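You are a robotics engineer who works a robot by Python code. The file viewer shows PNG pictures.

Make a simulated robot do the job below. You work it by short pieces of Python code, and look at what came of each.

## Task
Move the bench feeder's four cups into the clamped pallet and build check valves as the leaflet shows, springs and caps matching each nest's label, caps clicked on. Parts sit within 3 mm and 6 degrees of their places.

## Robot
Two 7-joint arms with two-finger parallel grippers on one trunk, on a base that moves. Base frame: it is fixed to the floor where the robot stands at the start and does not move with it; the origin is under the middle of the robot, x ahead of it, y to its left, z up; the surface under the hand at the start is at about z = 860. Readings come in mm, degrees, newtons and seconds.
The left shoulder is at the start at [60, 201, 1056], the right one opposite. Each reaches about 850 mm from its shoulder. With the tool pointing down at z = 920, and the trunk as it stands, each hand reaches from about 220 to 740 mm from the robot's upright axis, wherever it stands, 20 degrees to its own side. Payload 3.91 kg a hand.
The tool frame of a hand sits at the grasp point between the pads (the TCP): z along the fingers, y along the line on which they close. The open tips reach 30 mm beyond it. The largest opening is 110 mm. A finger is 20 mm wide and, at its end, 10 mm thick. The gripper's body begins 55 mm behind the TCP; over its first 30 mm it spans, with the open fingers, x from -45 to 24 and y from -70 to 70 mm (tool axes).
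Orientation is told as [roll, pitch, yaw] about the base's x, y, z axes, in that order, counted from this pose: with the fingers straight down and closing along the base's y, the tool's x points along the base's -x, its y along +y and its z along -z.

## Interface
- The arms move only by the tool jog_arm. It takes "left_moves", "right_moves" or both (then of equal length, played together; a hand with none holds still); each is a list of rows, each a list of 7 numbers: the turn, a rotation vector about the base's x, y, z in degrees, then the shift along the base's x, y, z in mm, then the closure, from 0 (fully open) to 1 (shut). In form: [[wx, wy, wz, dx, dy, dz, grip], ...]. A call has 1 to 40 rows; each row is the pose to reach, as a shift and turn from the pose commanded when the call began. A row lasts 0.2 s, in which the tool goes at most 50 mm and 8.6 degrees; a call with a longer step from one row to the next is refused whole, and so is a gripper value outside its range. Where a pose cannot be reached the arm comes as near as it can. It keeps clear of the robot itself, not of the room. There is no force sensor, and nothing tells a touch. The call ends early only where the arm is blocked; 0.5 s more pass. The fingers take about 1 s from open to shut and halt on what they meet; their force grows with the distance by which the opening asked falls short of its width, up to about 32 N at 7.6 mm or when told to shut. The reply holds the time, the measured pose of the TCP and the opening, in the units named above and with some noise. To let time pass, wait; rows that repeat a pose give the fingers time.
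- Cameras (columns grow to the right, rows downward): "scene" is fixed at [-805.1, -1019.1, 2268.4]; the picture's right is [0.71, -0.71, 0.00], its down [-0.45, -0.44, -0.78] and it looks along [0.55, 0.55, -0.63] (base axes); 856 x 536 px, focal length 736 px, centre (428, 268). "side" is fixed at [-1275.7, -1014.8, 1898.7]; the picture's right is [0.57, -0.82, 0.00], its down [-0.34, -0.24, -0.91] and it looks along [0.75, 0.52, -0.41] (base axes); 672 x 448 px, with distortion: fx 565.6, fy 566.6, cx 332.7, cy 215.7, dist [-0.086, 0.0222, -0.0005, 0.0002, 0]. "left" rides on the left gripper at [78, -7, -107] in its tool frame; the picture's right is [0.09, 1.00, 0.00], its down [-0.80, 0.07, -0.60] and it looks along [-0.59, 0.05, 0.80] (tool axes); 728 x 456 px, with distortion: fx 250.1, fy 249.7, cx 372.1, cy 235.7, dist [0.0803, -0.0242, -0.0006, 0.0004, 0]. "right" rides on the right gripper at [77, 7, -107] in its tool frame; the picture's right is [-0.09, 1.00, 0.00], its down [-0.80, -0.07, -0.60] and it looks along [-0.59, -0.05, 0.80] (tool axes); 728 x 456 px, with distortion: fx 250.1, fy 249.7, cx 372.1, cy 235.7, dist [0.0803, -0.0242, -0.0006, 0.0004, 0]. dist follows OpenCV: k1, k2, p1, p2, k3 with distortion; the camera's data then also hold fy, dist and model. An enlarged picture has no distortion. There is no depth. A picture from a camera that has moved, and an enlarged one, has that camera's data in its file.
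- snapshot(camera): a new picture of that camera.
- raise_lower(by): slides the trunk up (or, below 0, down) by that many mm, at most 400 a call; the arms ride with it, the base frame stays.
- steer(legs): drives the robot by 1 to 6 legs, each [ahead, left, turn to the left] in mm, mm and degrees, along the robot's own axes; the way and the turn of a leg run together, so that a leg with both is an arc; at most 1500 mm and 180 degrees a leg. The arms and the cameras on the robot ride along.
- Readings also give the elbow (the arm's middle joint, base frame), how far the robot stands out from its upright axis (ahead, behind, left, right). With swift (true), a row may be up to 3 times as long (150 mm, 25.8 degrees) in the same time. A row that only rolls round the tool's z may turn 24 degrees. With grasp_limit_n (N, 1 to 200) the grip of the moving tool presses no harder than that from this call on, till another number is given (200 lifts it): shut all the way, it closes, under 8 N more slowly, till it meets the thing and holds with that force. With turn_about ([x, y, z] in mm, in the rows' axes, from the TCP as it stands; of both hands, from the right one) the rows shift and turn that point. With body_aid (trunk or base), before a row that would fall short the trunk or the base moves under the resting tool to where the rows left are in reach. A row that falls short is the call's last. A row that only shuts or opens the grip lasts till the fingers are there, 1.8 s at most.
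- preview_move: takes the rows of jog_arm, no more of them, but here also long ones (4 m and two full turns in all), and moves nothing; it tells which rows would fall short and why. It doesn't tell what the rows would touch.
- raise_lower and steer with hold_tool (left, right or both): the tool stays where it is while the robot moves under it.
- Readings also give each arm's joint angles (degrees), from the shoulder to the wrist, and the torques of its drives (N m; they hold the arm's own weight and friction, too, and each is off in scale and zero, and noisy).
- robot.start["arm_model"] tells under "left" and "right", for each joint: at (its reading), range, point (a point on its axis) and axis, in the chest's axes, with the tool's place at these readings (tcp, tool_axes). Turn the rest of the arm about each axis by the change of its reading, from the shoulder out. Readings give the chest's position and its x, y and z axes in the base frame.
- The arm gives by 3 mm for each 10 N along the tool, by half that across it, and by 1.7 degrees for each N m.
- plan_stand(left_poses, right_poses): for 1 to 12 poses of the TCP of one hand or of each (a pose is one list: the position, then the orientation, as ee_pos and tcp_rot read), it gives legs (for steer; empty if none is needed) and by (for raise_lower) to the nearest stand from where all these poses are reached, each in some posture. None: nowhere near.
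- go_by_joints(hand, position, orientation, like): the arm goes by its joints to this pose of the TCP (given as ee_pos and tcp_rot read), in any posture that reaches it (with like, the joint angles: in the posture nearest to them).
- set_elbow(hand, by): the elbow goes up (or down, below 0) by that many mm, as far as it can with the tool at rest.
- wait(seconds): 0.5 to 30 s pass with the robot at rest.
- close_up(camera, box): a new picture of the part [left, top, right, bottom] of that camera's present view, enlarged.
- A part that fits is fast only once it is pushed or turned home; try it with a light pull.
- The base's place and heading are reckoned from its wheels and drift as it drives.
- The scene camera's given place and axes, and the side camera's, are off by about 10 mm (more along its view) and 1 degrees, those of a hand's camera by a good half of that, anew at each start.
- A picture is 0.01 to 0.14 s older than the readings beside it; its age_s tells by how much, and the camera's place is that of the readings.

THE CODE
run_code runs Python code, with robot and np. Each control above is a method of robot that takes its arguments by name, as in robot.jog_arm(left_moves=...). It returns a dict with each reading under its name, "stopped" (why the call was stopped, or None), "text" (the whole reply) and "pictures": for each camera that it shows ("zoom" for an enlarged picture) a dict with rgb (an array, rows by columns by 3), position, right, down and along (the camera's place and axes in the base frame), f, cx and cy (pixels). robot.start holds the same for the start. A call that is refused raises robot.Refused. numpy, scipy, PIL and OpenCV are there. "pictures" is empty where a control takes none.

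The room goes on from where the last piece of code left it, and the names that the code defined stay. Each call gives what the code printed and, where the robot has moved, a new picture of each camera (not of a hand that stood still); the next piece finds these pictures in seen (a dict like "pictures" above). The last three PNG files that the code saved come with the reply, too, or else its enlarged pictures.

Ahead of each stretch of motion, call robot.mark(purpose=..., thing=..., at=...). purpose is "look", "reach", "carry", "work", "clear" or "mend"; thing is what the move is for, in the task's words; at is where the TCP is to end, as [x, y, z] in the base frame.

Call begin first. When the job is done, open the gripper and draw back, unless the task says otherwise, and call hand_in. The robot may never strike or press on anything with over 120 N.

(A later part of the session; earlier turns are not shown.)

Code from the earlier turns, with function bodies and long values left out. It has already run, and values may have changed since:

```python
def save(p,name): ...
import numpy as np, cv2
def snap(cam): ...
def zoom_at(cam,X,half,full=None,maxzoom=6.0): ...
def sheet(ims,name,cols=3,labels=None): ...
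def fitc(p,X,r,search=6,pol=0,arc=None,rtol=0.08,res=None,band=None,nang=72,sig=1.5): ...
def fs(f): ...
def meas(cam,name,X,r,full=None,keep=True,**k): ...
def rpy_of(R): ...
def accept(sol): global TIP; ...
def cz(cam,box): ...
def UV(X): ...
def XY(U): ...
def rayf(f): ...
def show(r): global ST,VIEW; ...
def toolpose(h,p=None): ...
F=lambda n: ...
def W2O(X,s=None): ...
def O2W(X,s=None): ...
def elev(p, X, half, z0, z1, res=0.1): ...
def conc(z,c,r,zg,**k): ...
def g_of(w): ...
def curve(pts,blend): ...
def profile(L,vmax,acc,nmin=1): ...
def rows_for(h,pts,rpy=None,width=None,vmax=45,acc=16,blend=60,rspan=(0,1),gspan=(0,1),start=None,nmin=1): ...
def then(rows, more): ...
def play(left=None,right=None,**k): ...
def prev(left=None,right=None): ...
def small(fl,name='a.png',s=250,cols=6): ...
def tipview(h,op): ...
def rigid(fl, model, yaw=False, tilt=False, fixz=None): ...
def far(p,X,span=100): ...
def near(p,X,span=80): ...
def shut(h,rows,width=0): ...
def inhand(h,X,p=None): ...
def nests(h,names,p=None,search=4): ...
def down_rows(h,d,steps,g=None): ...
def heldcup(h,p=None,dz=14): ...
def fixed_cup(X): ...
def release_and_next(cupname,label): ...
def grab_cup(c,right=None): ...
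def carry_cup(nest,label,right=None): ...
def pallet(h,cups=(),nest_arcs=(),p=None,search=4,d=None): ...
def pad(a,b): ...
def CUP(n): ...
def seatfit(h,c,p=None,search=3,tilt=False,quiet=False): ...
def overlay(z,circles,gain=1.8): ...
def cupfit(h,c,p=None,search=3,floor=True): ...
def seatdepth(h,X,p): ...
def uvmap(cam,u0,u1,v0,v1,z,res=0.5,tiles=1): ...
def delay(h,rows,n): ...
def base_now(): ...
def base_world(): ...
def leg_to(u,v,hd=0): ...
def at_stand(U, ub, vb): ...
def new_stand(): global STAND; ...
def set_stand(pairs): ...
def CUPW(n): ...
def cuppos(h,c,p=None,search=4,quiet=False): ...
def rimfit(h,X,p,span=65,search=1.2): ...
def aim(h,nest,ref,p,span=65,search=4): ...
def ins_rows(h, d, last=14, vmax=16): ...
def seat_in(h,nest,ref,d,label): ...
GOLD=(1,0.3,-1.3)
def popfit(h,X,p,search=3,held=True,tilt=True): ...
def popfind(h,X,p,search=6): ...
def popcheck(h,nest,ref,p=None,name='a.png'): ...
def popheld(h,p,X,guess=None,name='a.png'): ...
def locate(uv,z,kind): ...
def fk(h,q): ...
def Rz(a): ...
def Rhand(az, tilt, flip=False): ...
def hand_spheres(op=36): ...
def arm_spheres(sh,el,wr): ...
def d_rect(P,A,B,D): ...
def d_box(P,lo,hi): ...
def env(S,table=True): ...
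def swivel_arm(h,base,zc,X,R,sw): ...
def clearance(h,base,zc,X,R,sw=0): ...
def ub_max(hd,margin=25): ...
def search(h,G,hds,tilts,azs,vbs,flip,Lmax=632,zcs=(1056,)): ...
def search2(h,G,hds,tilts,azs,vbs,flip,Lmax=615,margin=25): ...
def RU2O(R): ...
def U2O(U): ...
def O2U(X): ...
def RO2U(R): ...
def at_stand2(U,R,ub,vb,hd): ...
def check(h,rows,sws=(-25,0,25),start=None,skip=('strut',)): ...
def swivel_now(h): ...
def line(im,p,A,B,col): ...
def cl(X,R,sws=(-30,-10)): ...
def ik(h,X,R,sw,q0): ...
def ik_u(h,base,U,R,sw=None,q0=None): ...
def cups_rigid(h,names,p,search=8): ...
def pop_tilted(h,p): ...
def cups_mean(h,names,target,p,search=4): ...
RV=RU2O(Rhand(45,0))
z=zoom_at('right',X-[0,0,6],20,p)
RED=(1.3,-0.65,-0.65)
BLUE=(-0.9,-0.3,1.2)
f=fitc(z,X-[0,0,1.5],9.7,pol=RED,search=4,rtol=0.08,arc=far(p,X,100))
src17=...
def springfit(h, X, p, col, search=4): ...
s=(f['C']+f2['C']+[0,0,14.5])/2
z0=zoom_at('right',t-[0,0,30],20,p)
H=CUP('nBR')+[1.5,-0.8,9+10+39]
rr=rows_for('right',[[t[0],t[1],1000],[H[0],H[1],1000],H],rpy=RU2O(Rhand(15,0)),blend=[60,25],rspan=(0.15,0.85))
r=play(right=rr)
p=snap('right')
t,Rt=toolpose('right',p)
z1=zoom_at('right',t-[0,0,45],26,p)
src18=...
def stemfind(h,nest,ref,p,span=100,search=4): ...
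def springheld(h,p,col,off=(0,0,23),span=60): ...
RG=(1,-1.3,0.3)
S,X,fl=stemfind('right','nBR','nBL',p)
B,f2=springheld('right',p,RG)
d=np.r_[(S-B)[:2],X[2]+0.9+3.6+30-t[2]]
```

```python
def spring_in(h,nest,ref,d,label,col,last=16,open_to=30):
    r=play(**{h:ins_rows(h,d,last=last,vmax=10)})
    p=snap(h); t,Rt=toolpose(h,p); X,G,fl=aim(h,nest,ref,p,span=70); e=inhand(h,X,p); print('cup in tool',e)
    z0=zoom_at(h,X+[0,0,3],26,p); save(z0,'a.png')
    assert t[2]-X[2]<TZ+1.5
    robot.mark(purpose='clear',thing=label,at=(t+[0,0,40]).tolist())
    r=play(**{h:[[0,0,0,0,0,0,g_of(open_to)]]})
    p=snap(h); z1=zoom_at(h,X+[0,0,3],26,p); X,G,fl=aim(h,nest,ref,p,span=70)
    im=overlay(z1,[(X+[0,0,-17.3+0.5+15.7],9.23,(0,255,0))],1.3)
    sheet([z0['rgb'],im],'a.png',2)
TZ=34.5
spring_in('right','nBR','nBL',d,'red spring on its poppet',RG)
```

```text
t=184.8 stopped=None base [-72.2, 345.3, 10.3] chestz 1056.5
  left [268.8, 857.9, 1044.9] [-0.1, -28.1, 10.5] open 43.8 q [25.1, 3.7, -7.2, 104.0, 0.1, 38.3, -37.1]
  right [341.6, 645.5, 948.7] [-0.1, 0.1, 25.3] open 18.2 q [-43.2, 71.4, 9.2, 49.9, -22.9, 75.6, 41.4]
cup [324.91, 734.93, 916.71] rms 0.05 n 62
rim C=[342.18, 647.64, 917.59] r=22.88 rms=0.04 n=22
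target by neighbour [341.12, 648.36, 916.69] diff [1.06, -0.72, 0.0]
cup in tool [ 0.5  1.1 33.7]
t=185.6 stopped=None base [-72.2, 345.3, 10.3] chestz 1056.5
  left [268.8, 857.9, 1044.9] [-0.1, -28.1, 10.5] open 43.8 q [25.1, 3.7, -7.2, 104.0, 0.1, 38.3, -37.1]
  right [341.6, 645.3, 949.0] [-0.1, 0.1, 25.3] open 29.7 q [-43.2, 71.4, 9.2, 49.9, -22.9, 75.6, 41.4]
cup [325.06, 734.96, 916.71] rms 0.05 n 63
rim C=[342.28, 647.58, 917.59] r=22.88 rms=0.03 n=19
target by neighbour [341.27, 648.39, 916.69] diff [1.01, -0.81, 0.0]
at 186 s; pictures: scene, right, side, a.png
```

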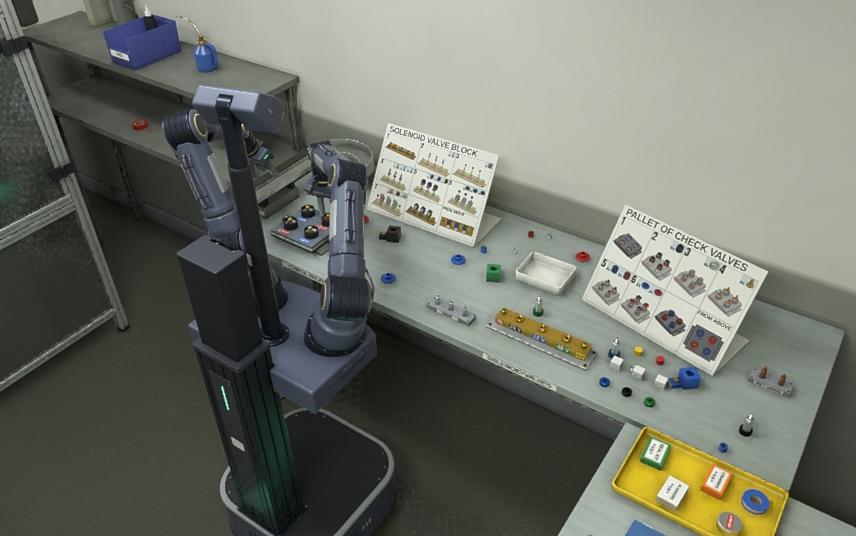

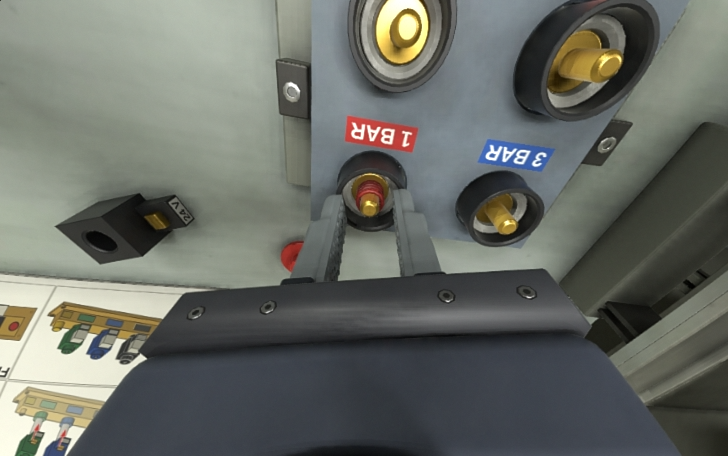

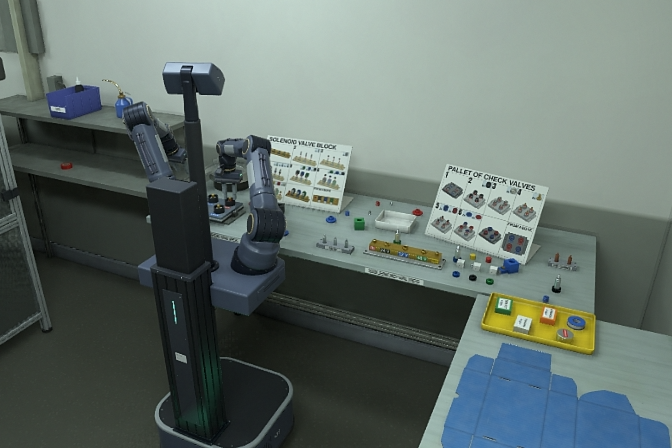

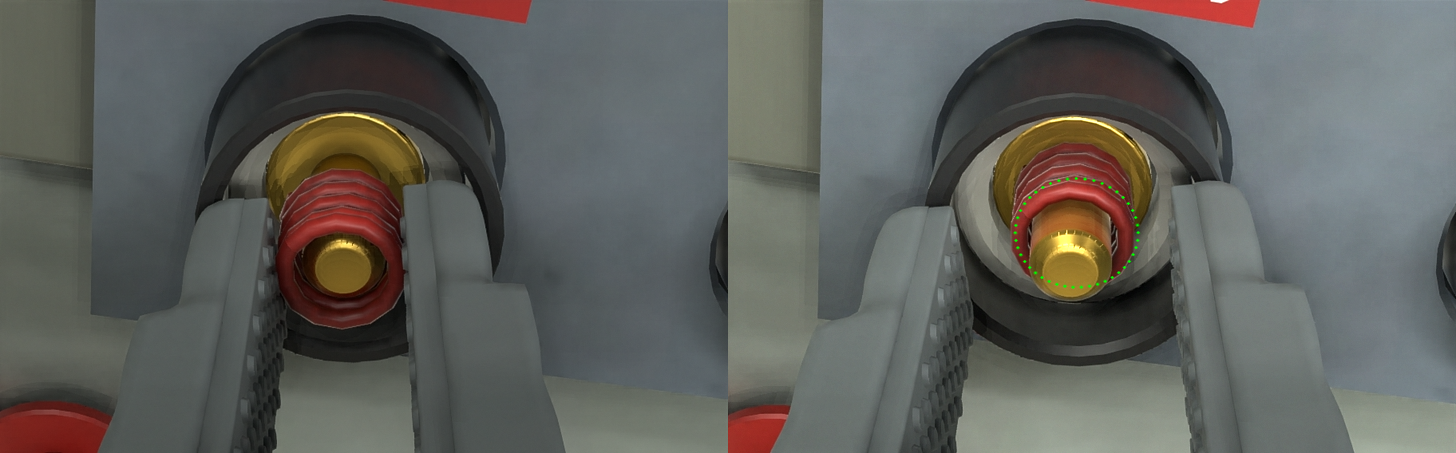

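```python
t,Rt=toolpose('right'); X=W2O(F('bs1')); RV=RU2O(Rhand(30,0))
rr=rows_for('right',[t+[0,0,50],U2O([590,125,990]),X+[0,0,58]],rpy=RV,blend=[30,45],width=36,rspan=(0.1,0.9),gspan=(0.2,0.6))
prev(right=rr); check('right',rr,sws=(-20,))
robot.mark(purpose='reach',thing='first blue spring',at=(X+[0,0,22]).tolist())
r=play(right=rr)
p=snap('right'); t,Rt=toolpose('right',p); print('tool z',t[2])
s,fl=springfit('right',X-[0,0,1.5],p,BLUE,search=6); print(inhand('right',s,p)); small(fl)
```

```text
preview: every row is in reach
right clearances {'L1': (35, 15, -20), 'gcoil': (48, 14, -20)} max reach 600 rows 16
t=189.9 stopped=None base [-72.2, 345.3, 10.3] chestz 1056.6
  left [269.5, 857.8, 1045.1] [-0.1, -28.1, 10.5] open 43.8 q [25.1, 3.6, -7.2, 103.9, 0.2, 38.5, -37.3]
  right [604.6, 204.9, 932.7] [-0.2, 0.0, 40.4] open 36.2 q [5.5, 56.2, 7.1, 50.7, -27.2, 74.3, -23.9]
tool z 933.6078147410925
spring top C=[610.06, 206.01, 874.5] r=9.17 rms=0.07 n=40 bottom C=[609.98, 205.99, 860.0] r=9.25 rms=0.07 n=34
[-3.4 -1.2 59.1]
at 190 s; pictures: scene, right, side, a.png
```

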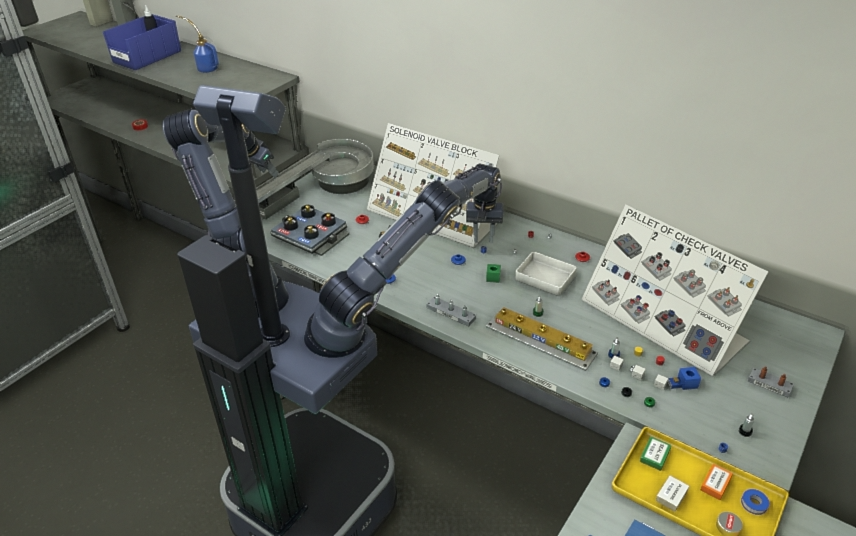

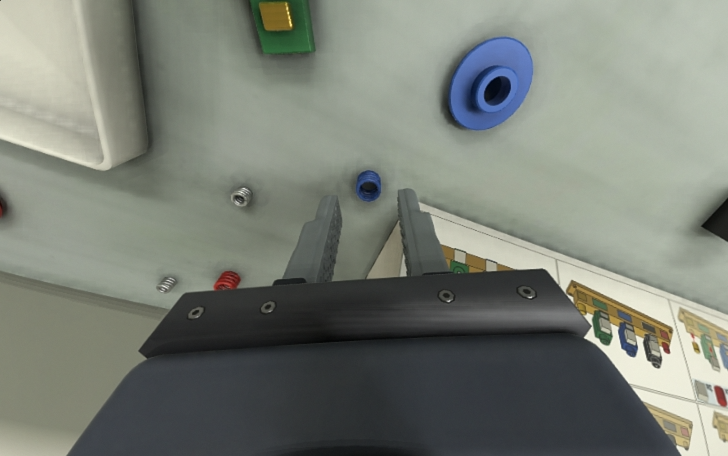

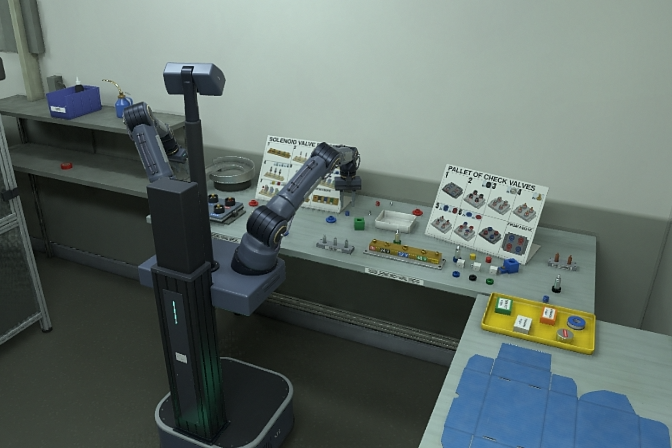

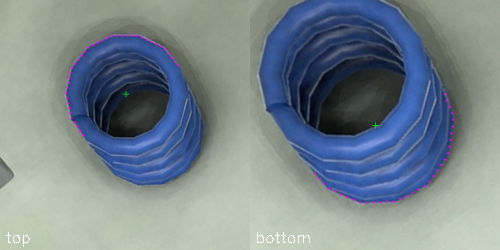

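```python
rows=rows_for('right',[s+[0,0,42],s+[0,0,23.3]],vmax=14,acc=5,blend=12); check('right',rows,sws=(-20,))
r=play(right=shut('right',rows))
assert 15<r['right_opening']<20
t,Rt=toolpose('right'); H=CUP('nFR')+[1.5,-0.8,9+10+39]
rr=rows_for('right',[t+[0,0,35],U2O([560,160,1000]),[H[0],H[1],1000],H],rpy=RU2O(Rhand(10,0)),blend=[20,40,25],rspan=(0.25,0.85))
prev(right=rr); check('right',rr,sws=(-20,))
robot.mark(purpose='carry',thing='blue spring to the front-right poppet',at=(H-[0,0,24]).tolist())
r=play(right=rr)
p=snap('right'); t,Rt=toolpose('right',p)
S,X,fl=stemfind('right','nFR','nFL',p); B,f2=springheld('right',p,BLUE)
d=np.r_[(S-B)[:2],X[2]+0.9+3.6+30-t[2]]; print(d,'spring bottom over stem top',B[2]-1.3-X[2]-9.2)
small(fl+f2)
```

```text
right clearances {'L1': (17, 4, -20), 'gcoil': (49, 0, -20), 'table': (41, 4, -20)} max reach 593 rows 5
t=191.9 stopped=None base [-72.2, 345.3, 10.3] chestz 1056.6
  left [269.5, 857.8, 1045.1] [-0.1, -28.1, 10.5] open 43.8 q [25.1, 3.6, -7.2, 103.9, 0.2, 38.5, -37.3]
  right [608.4, 206.7, 896.9] [-0.2, 0.1, 40.4] open 17.6 q [6.4, 59.3, 6.5, 51.2, -27.5, 70.6, -23.6]
preview: every row is in reach
right clearances {'L1': (22, 0, -20), 'gcoil': (50, 1, -20), 'table': (51, 0, -20)} max reach 592 rows 17
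t=196.3 stopped=None base [-72.2, 345.3, 10.3] chestz 1057.8
  left [268.5, 859.2, 1044.7] [-0.1, -28.1, 10.5] open 43.8 q [25.1, 3.7, -7.2, 104.0, 0.1, 38.3, -37.1]
  right [256.0, 630.6, 974.7] [0.2, -0.1, 20.8] open 17.6 q [-49.0, 61.0, 10.2, 67.8, -21.5, 69.8, 55.6]
cup [242.4, 717.44, 915.95] rms 0.05 n 59
rim C=[258.9, 629.44, 916.83] r=22.88 rms=0.09 n=20
target by neighbour [258.61, 630.97, 915.93] diff [0.29, -1.53, 0.0]
poppet rel cup [-0.34, 1.72, -17.3] rms 0.04 n 24
spring top [1.02, 0.37, 0.0] bottom [0.83, 0.24, -14.5] 0.09 0.06
[  0.9   0.3 -24.6] spring bottom over stem top 11.066033689189613
at 196 s; pictures: scene, right, side, a.png
```

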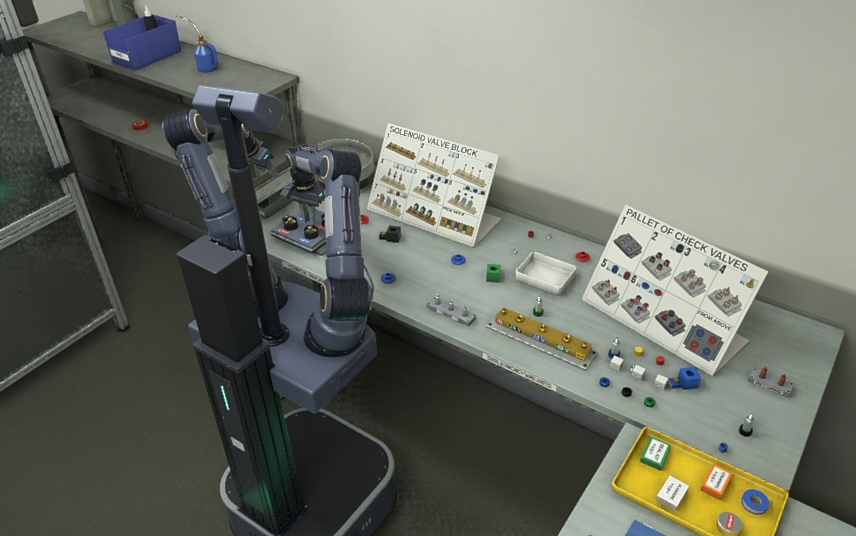

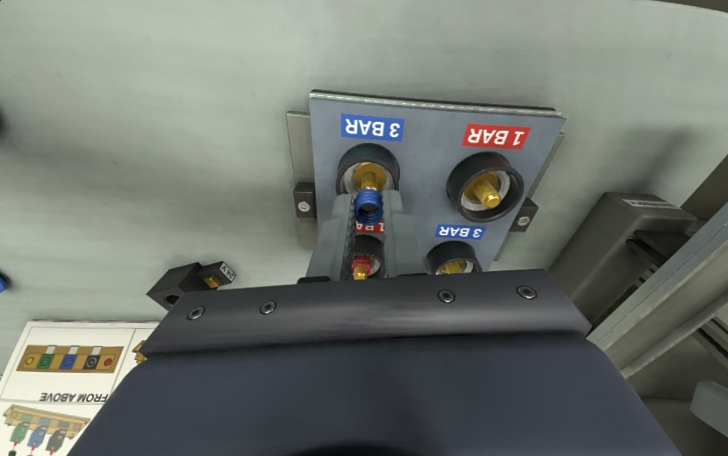

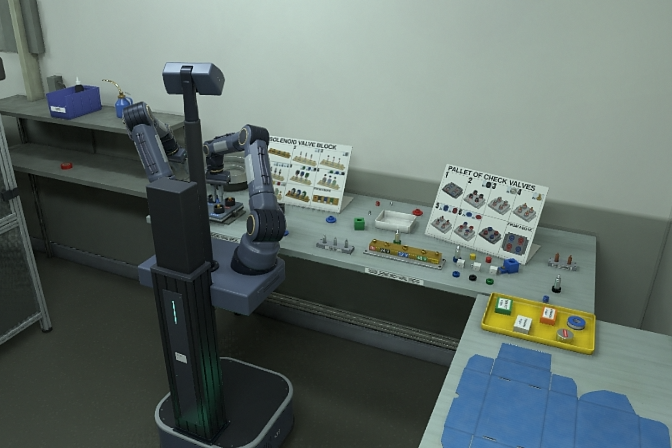

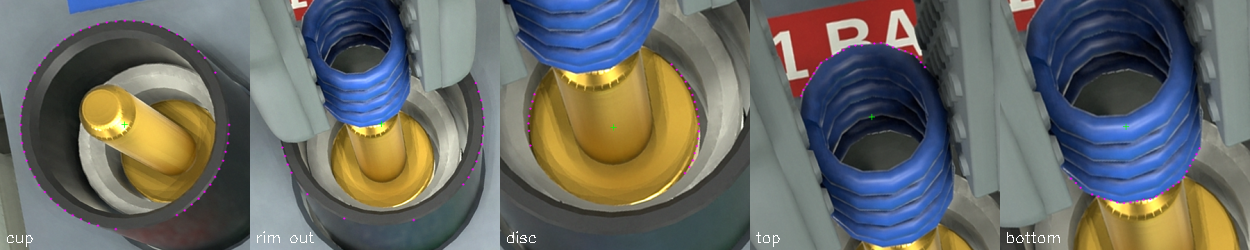

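```python
spring_in('right','nFR','nFL',d,'blue spring on its poppet',BLUE)
```

```text
t=198.2 stopped=None base [-72.2, 345.3, 10.3] chestz 1057.8
  left [268.5, 859.2, 1044.7] [-0.1, -28.1, 10.5] open 43.8 q [25.1, 3.7, -7.2, 104.0, 0.1, 38.3, -37.1]
  right [256.7, 630.1, 951.0] [0.2, -0.1, 20.8] open 17.6 q [-48.6, 62.9, 9.6, 69.2, -22.0, 66.5, 55.9]
cup [242.19, 718.84, 916.45] rms 0.04 n 58
rim C=[258.62, 630.83, 917.32] r=22.88 rms=0.06 n=24
target by neighbour [258.41, 632.37, 916.42] diff [0.21, -1.53, 0.0]
cup in tool [-0.6 -1.5 34. ]
t=198.9 stopped=None base [-72.2, 345.3, 10.3] chestz 1057.8
  left [268.5, 859.2, 1044.7] [-0.1, -28.1, 10.5] open 43.8 q [25.1, 3.7, -7.2, 104.0, 0.1, 38.3, -37.1]
  right [258.4, 631.6, 950.5] [0.1, 0.0, 20.2] open 30.5 q [-48.7, 63.0, 9.5, 68.9, -21.8, 66.7, 56.3]
cup [243.69, 719.12, 915.78] rms 0.05 n 61
rim C=[260.22, 631.16, 916.66] r=22.88 rms=0.06 n=25
target by neighbour [259.91, 632.64, 915.76] diff [0.32, -1.48, 0.0]
at 199 s; pictures: scene, right, side, a.png
```

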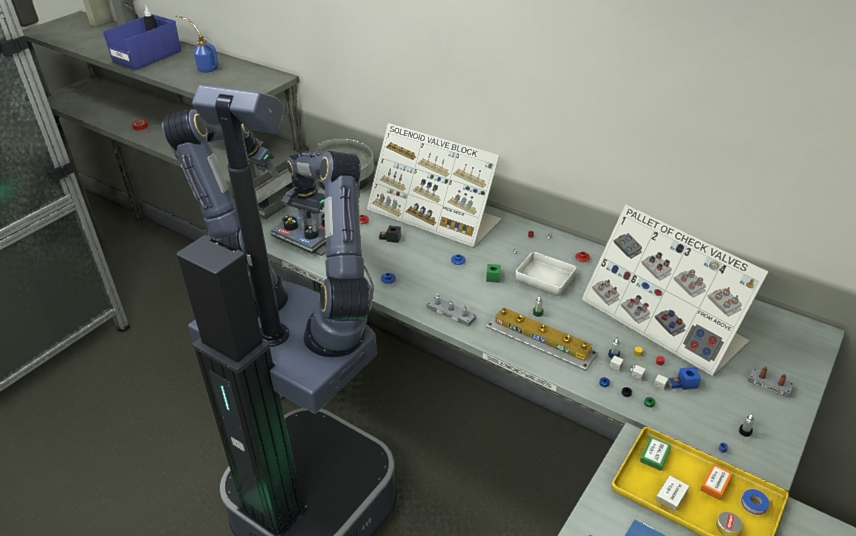

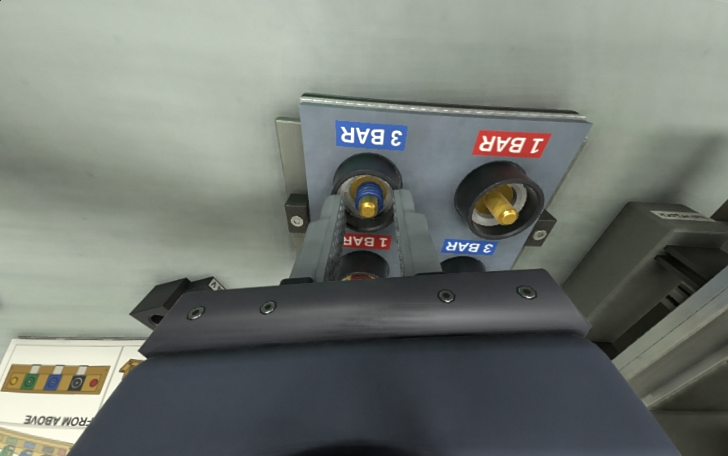

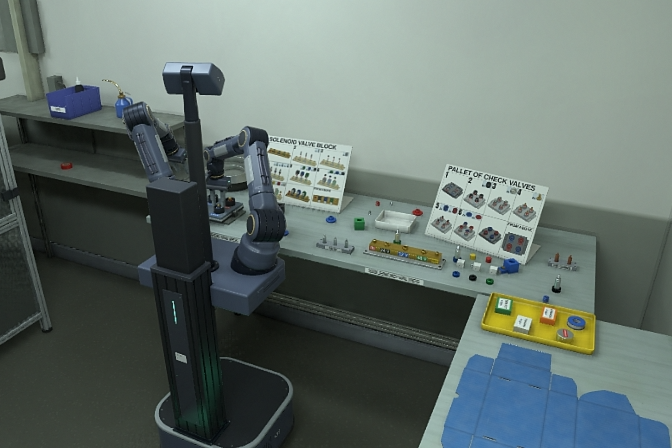

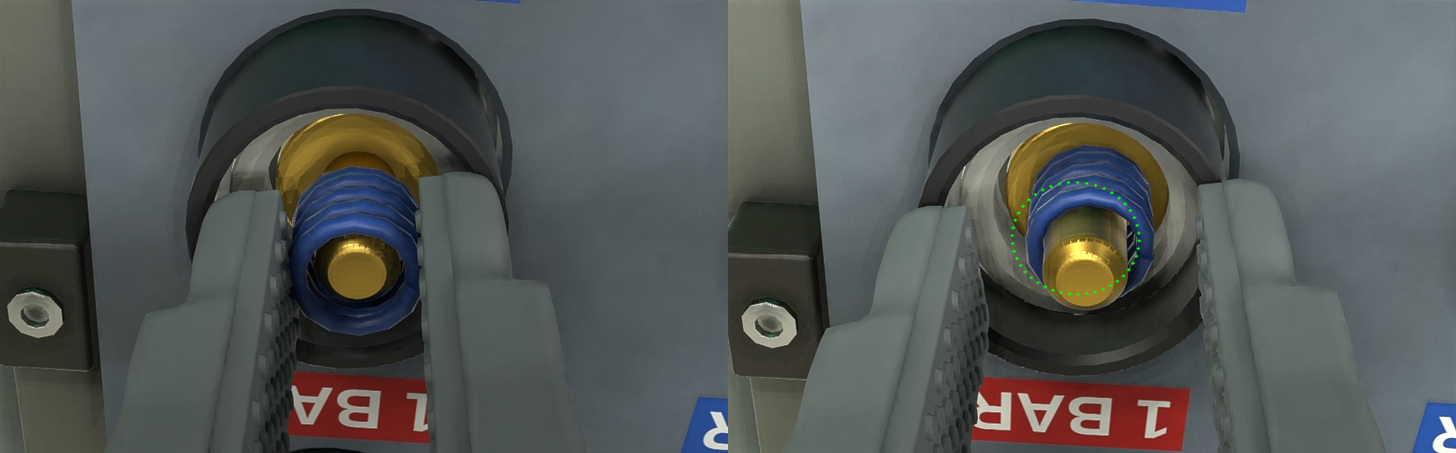

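```python
S5=(-10,-180,-12); Bu=UV(F('bs2'))
t,_=toolpose('right'); PR,RR=at_stand2([Bu[0],Bu[1],985],Rhand(0,0),*S5)
rr=rows_for('right',[[t[0],t[1],1005],PR],rpy=RR,blend=40,width=40,rspan=(0.15,1),gspan=(0.2,0.6))
RS2=Rhand(0,26,False); PL,RL=at_stand2([565,8,1000],RS2,*S5)
ll=rows_for('left',[PL],rpy=RL,width=40,vmax=25,acc=8); ll=delay('left',ll,len(rr)-len(ll)-3)
print(O2U(PR),O2U(PL)); prev(left=ll,right=rr); check('left',ll)
robot.mark(purpose='reach',thing='second blue spring and second red spring',at=(F('bs2')+[0,0,22]).tolist())
play(left=ll,right=rr)
r=robot.steer(legs=[leg_to(*S5)]); show(r); new_stand(); print(base_world())
pl=snap('left'); pr=snap('right'); prs=[]
for n in('rc2','bc2'):
    f=meas('left',n,W2O(F(n)),6.9,full=pl,pol=-1,search=12,rtol=0.04,keep=False); print(n,fs(f)); prs.append((f['C'],F(n)))
sb,fl=springfit('right',W2O(F('bs2'))-[0,0,1.5],pr,BLUE,search=14); print(inhand('right',sb,pr),toolpose('right',pr)[0])
small(fl+[f])
```

```text
[ 400.2 -172.4  985. ] [ 514.7  650.1 1000. ]
preview: every row is in reach
left clearances {} max reach 406 rows 17
t=204.3 stopped=None base [-72.2, 345.3, 10.3] chestz 1055.9
  left [390.3, 735.4, 1000.9] [0.3, -26.0, 21.9] open 39.5 q [-3.2, 20.1, -10.2, 102.7, -33.4, 32.4, 26.0]
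  right [423.5, -93.6, 983.8] [0.4, -0.4, 22.7] open 40.5 q [28.6, 22.3, -11.0, 82.6, -12.3, 63.3, -46.3]
t=207.4 stopped=None base [24.4, -180.1, -1.7] chestz 1056.0
  left [559.3, 105.6, 1001.4] [0.2, -25.9, 9.9] open 39.5 q [-3.0, 20.2, -10.0, 102.5, -33.1, 32.5, 25.7]
  right [415.5, -712.6, 985.8] [0.4, -0.3, 10.7] open 40.5 q [28.5, 22.2, -11.0, 82.6, -12.3, 63.3, -46.3]
(array([  -9.7, -186.2]), np.float64(-12.147301756922088))
rc2 C=[797.79, -46.55, 878.9] r=6.87 rms=0.04 n=72
bc2 C=[519.78, 222.71, 878.9] r=6.89 rms=0.04 n=72
spring top C=[421.46, -712.15, 874.5] r=9.22 rms=0.07 n=39 bottom C=[421.73, -712.28, 860.0] r=9.35 rms=0.16 n=34
[ -5.3  -1.1 110.4] [ 415.5 -712.8  984.8]
at 207 s; pictures: scene, right, left, side, a.png
```

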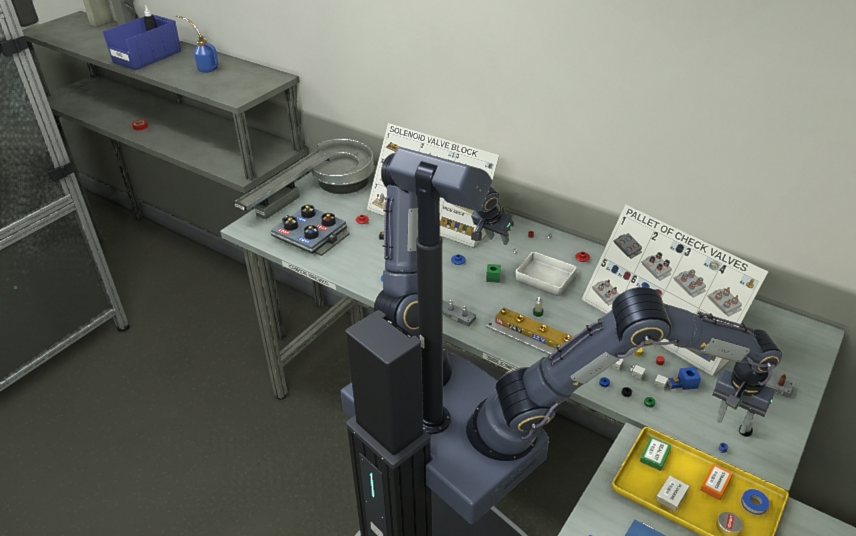

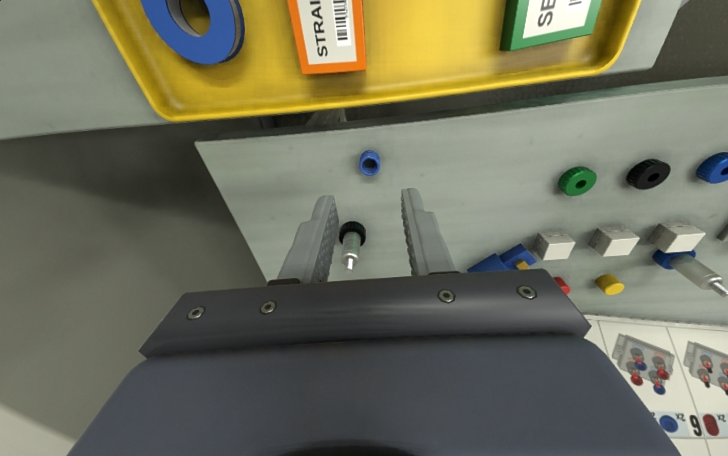

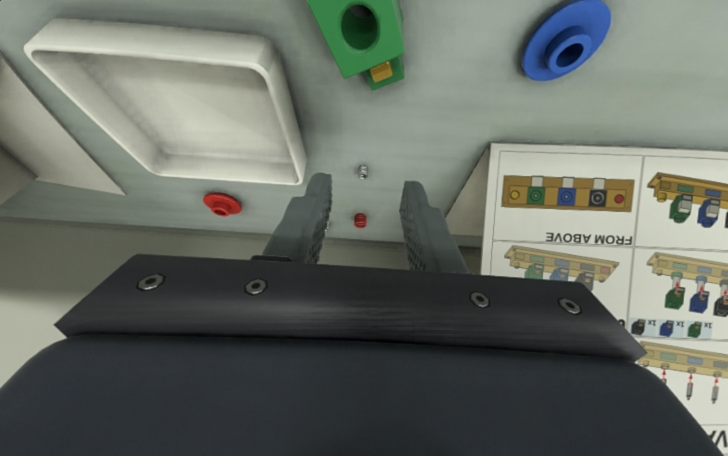

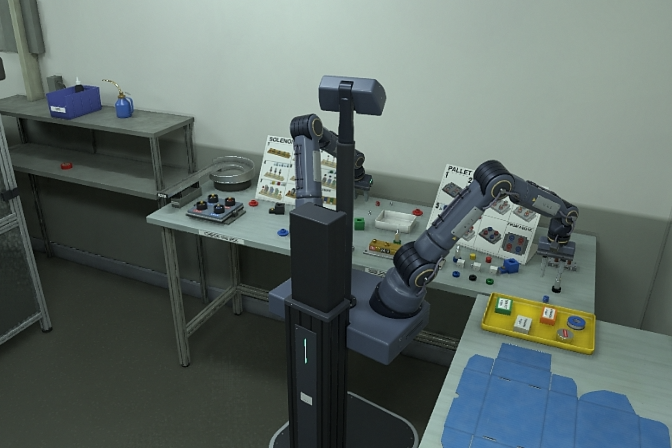

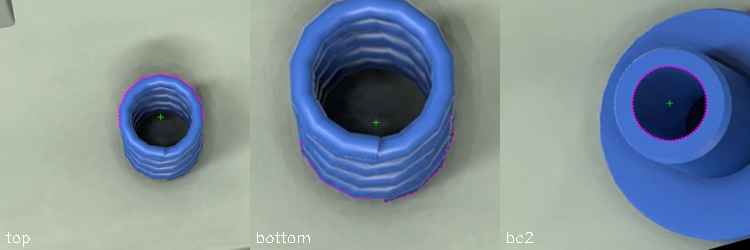

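```python
set_stand(prs+[(sb,F('bs2')-[0,0,1.5])])
AS=np.array([5.,0,30]); T2=UV(F('rs2'))*[1,1,0]+[0,0,858.5+9.5]-RS2@AS; PRE=T2+[-14,0,30]
ll=rows_for('left',[U2O([735,5,965]),U2O(PRE)],rpy=RU2O(RS2),blend=40,vmax=36,acc=9,width=40); check('left',ll,sws=(5,15,30))
rr=rows_for('right',[sb+[0,0,48],sb+[0,0,23.3]],vmax=16,acc=5,blend=15)
prev(left=ll,right=rr); r=play(left=ll,right=rr)
pl=snap('left'); pr=snap('right'); t,Rt=toolpose('left',pl); print('left tool z',t[2],r['left_ee_pos'][2])
sr,fl=springfit('left',W2O(F('rs2'))-[0,0,1.5],pl,RG,search=7); print(inhand('left',sr,pl),O2U(sr))
t2,_=toolpose('right',pr); sb,fl2=springfit('right',t2-[0,0,23.3],pr,BLUE,search=3); print(inhand('right',sb,pr))
small(fl+fl2); save(zoom_at('left',sr-[0,0,6],22,pl),'b.png')
```

```text
stand 9 [-6.86, 4.75, 0.47] res [-0.1, 0.1, 0.2, -0.1, -0.0, 0.0, 0.3] base uv (array([ -11.4, -178.6]), np.float64(-12.030369658378637))
left clearances {'L1': (54, 6, 5), 'tray': (57, 5, 5)} max reach 588 rows 10
preview: every row is in reach
t=209.8 stopped=None base [24.4, -180.0, -1.7] chestz 1056.2
  left [752.8, 138.2, 928.8] [0.1, -26.1, 10.5] open 39.5 q [8.1, 56.0, -3.3, 51.5, -23.4, 44.2, 11.1]
  right [421.3, -712.9, 896.4] [0.4, -0.3, 10.7] open 40.5 q [31.4, 30.7, -11.1, 86.0, -11.6, 51.1, -46.4]
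left tool z 927.2065990270034 928.8
spring top C=[779.09, 143.15, 874.5] r=9.06 rms=0.09 n=38 bottom C=[778.08, 142.73, 860.0] r=9.01 rms=0.10 n=30
[ 0.2  0.7 58.5] [788.5   3.9 874.5]
spring top C=[421.02, -711.88, 873.75] r=9.20 rms=0.08 n=41 bottom C=[421.41, -711.58, 859.25] r=9.16 rms=0.09 n=31
[-0.1  0.4 23.3]
at 210 s; pictures: scene, right, left, side, a.png, b.png
```

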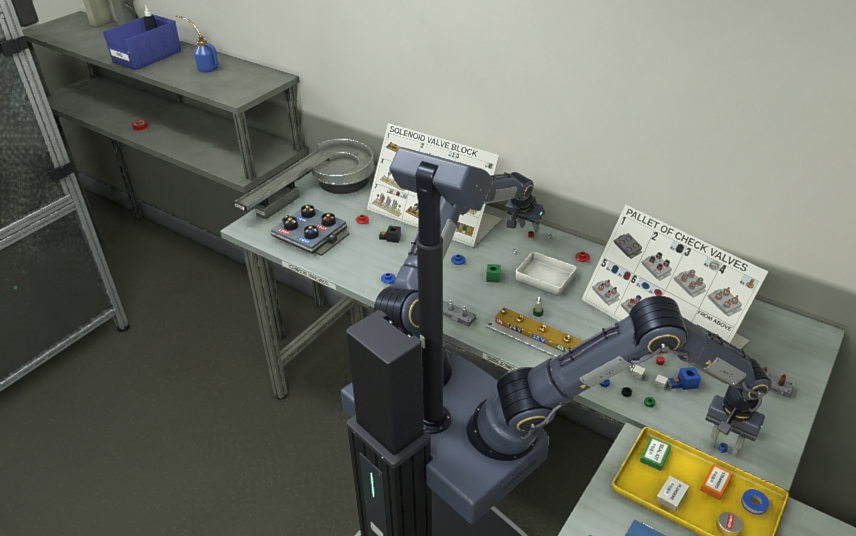

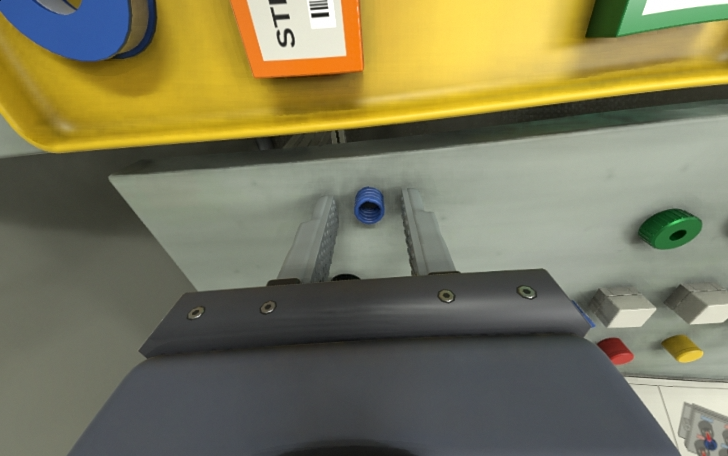

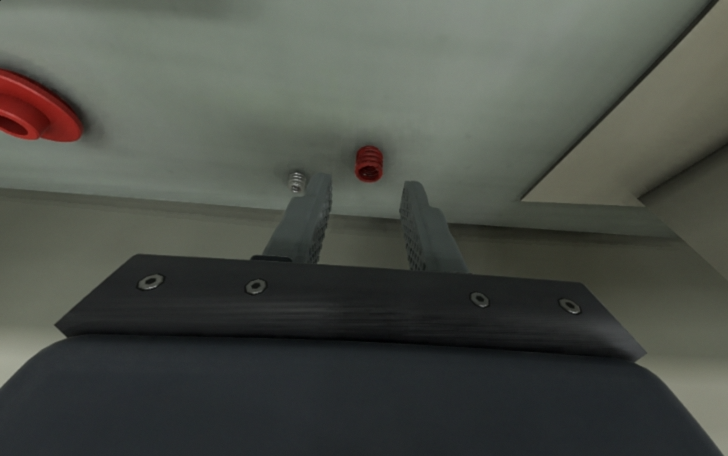

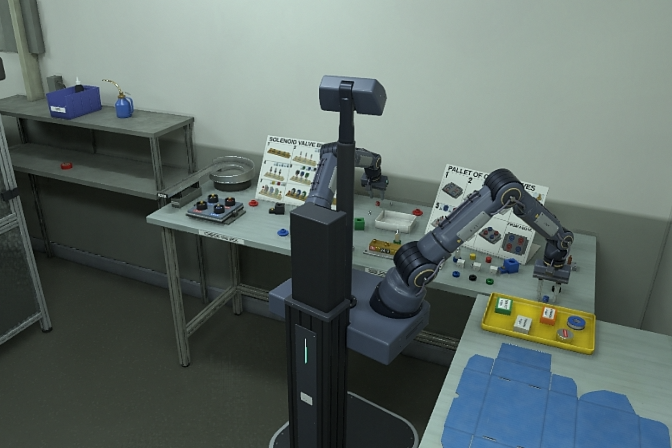

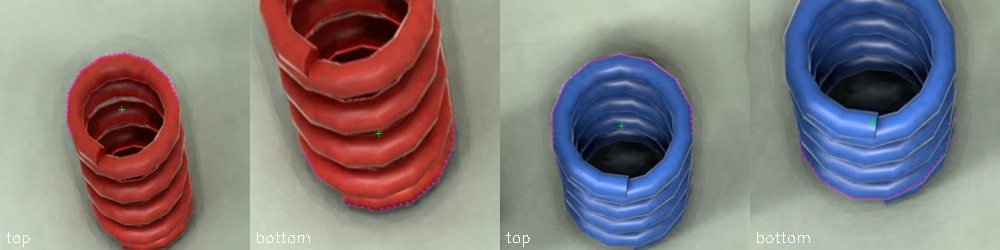

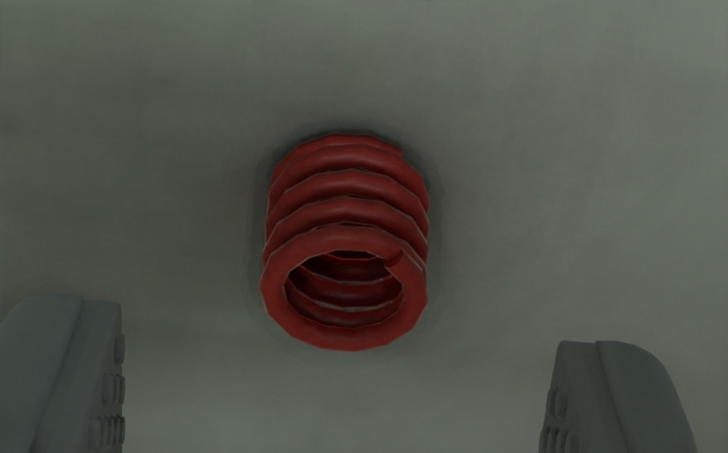

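```python
o=pl['position']; C=(fl[0]['C']+fl[1]['C']+[0,0,14.5])/2; C=o+(C-o)*(o[2]-873.5)/(o[2]-874.5); print(C)
T=C+[0,0,-16+9.5]-Rt@AS
ll=rows_for('left',[T+(t-T)*[0.2,0.2,0]+[0,0,14],T],vmax=11,acc=4,blend=12); check('left',ll,sws=(15,))
r=play(left=ll)
pl=snap('left'); t,Rt=toolpose('left',pl); print('left tool z',t[2],r['left_ee_pos'][2])
sr,fl=springfit('left',C,pl,RG,search=3); e=inhand('left',sr-[0,0,6.5],pl); print('A',e)
assert abs(e[1])<1.3 and abs(e[0]-5)<3.5
r=play(left=[[0,0,0,0,0,0,1]],right=[[0,0,0,0,0,0,1]])
pl=snap('left'); REFS=zoom_at('left',sr-[0,0,6],22,pl); pr=snap('right'); sheet([REFS['rgb'],zoom_at('right',sb-[0,0,6],22,pr)['rgb']],'a.png',2)
SPR=dict(top=inhand('left',sr,pl))
```

```text
[779.7 143.2 873.5]
left clearances {'L1': (55, 1, 15), 'tray': (57, 5, 15), 'gcoil': (59, 5, 15), 'table': (38, 5, 15)} max reach 603 rows 6
t=211.3 stopped=None base [24.4, -180.0, -1.7] chestz 1056.2
  left [772.6, 142.4, 898.8] [0.1, -26.1, 10.5] open 39.5 q [9.5, 62.2, -2.8, 44.6, -22.9, 44.5, 9.7]
  right [421.4, -713.0, 896.6] [0.4, -0.3, 10.7] open 40.5 q [31.4, 30.7, -11.1, 86.0, -11.6, 51.1, -46.4]
left tool z 897.4849461888418 898.8
spring top C=[781.19, 145.14, 873.5] r=9.27 rms=0.08 n=36 bottom C=[779.53, 144.65, 859.0] r=9.27 rms=0.09 n=26
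A [ 4.3  0.1 31.8]
t=212.3 stopped=None base [24.4, -180.0, -1.7] chestz 1056.2
  left [772.3, 142.0, 899.0] [0.2, -26.1, 10.5] open 17.2 q [9.5, 62.1, -2.9, 44.7, -22.9, 44.5, 9.7]
  right [421.2, -713.0, 896.8] [0.3, -0.3, 10.5] open 17.6 q [31.4, 30.7, -11.1, 86.0, -11.6, 51.2, -46.4]
at 212 s; pictures: scene, right, left, side, a.png
```

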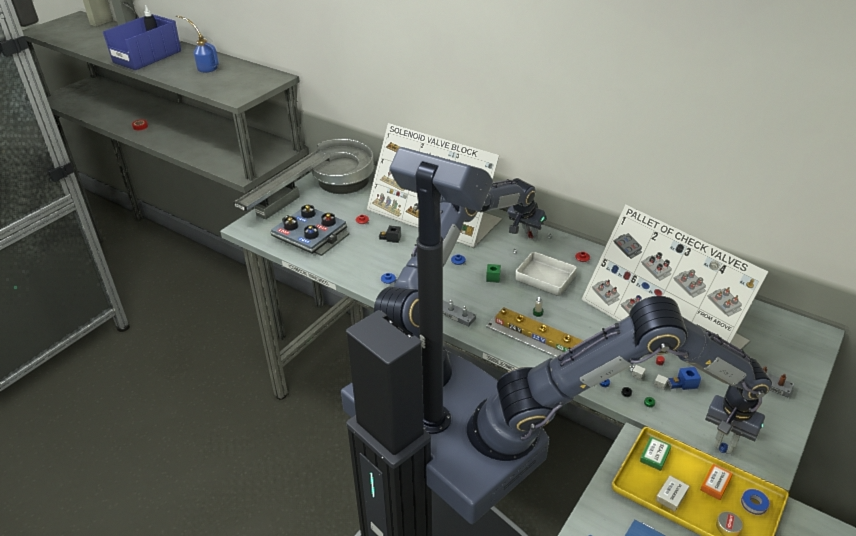

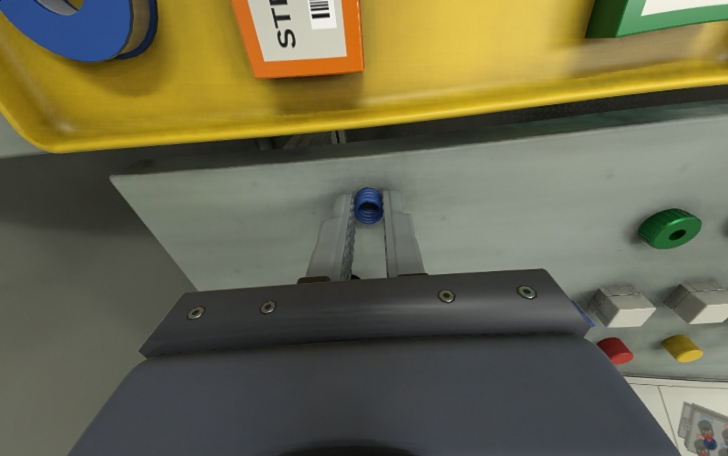

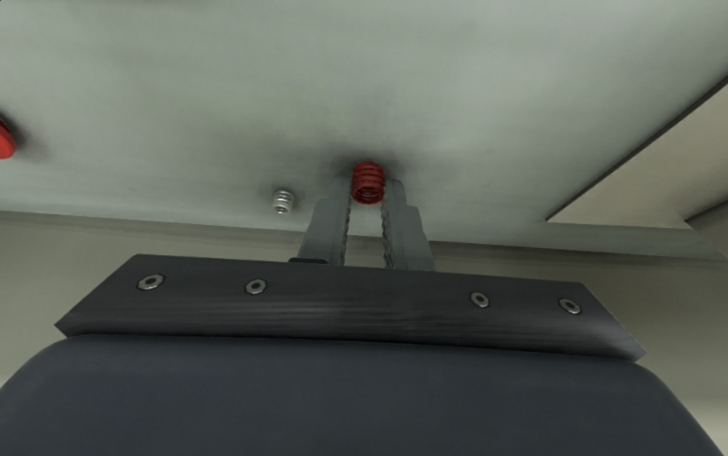

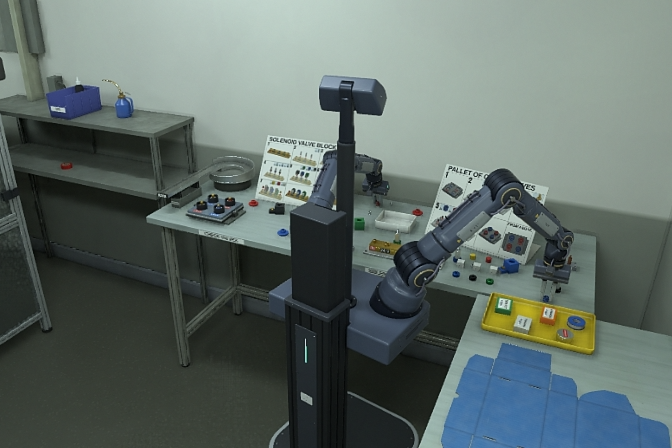

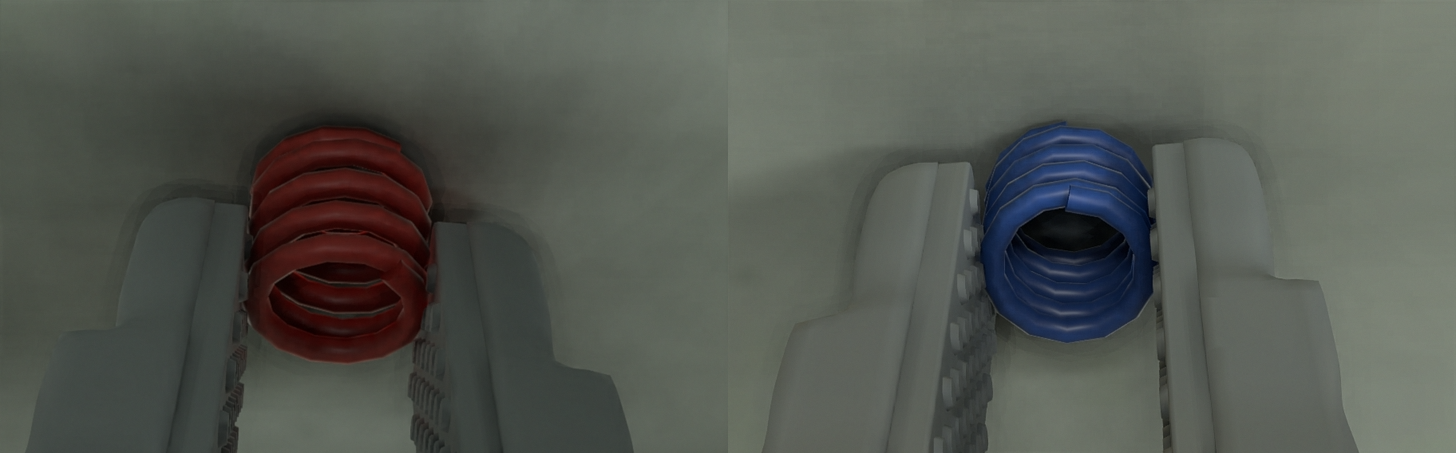

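```python
SPR['top'][1]=0; SW=(-12,430,0)
t,Rt=toolpose('left'); T2=O2U(t); RL=Rhand(0,26.1)
UL=UV(CUPW('nFL'))+[0,0,9.2+30+16]-RL@SPR['top']; PL,RLo=at_stand2(UL,RL,*SW); print(UL,O2U(PL))
ll=rows_for('left',[U2O(T2+[-8,0,45]),U2O([680,0,1000]),PL],rpy=RLo,blend=[25,50],vmax=40,acc=10,rspan=(0.4,1)); check('left',ll,sws=(5,15,30))
t,Rt=toolpose('right'); PR,RRo=at_stand2([410,400,1000],Rhand(5,0),*SW)
rr=rows_for('right',[[t[0],t[1],1000],PR],rpy=RRo,blend=40,rspan=(0.2,1)); check('right',rr,sws=(-20,))
prev(left=ll,right=rr)
robot.mark(purpose='carry',thing='red and blue springs to the pallet',at=XY(UL-[0,0,42]).tolist())
r=play(left=ll,right=rr); assert 15<r['left_opening']<20 and 15<r['right_opening']<20
(u0,v0),h0=base_world()
lg1=leg_to(-14,v0+80,0); lg2=[SW[0]+14,float(SW[1]-v0-80),0]
r=robot.steer(legs=[lg1,lg2]); show(r); new_stand(); print(base_world())
p=snap('left'); t,Rt=toolpose('left',p)
X,fl=cuppos('left',CUP('nFR'),p,search=14); set_stand([(X,CUPW('nFR'))])
small(fl); sheet([REFS['rgb'],zoom_at('left',t+Rt@SPR['top']-[0,0,6],22,p)['rgb']],'b.png',2)
```

```text
[355.2 658.8 995.8] [395.5 -31.3 995.8]
left clearances {'L1': (53, 1, 5), 'table': (47, 0, 5)} max reach 602 rows 15
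right clearances {'table': (52, 0, -20)} max reach 491 rows 16
preview: every row is in reach
t=216.6 stopped=None base [24.4, -180.0, -1.7] chestz 1056.6
  left [398.4, 37.8, 995.1] [0.3, -26.0, -1.7] open 17.2 q [-15.9, -1.7, -11.1, 134.6, -46.6, 29.1, 38.0]
  right [445.7, -223.8, 999.7] [-0.1, -0.1, 3.4] open 17.6 q [-27.7, 32.8, 3.6, 97.9, -21.9, 61.9, 38.2]
t=220.5 stopped=None base [-85.6, 418.5, 10.3] chestz 1055.6
  left [236.5, 705.2, 996.0] [0.0, -26.2, 9.8] open 17.2 q [-15.8, -1.9, -11.3, 134.7, -46.0, 28.7, 36.8]
  right [335.1, 458.9, 999.1] [-0.1, 0.0, 15.3] open 17.6 q [-27.6, 32.7, 3.6, 97.9, -21.9, 61.9, 38.1]
(array([-12.2, 430. ]), np.float64(-0.030369658378637254))
cup [258.22, 628.78, 917.77] rms 0.06 n 63
stand 10 [-3.79, 0.81, 0.47] res [-0.0, 0.0, 0.0] base uv (array([-10. , 425.6]), np.float64(-0.030369658378637254))
at 220 s; pictures: scene, right, left, side, a.png, b.png
```

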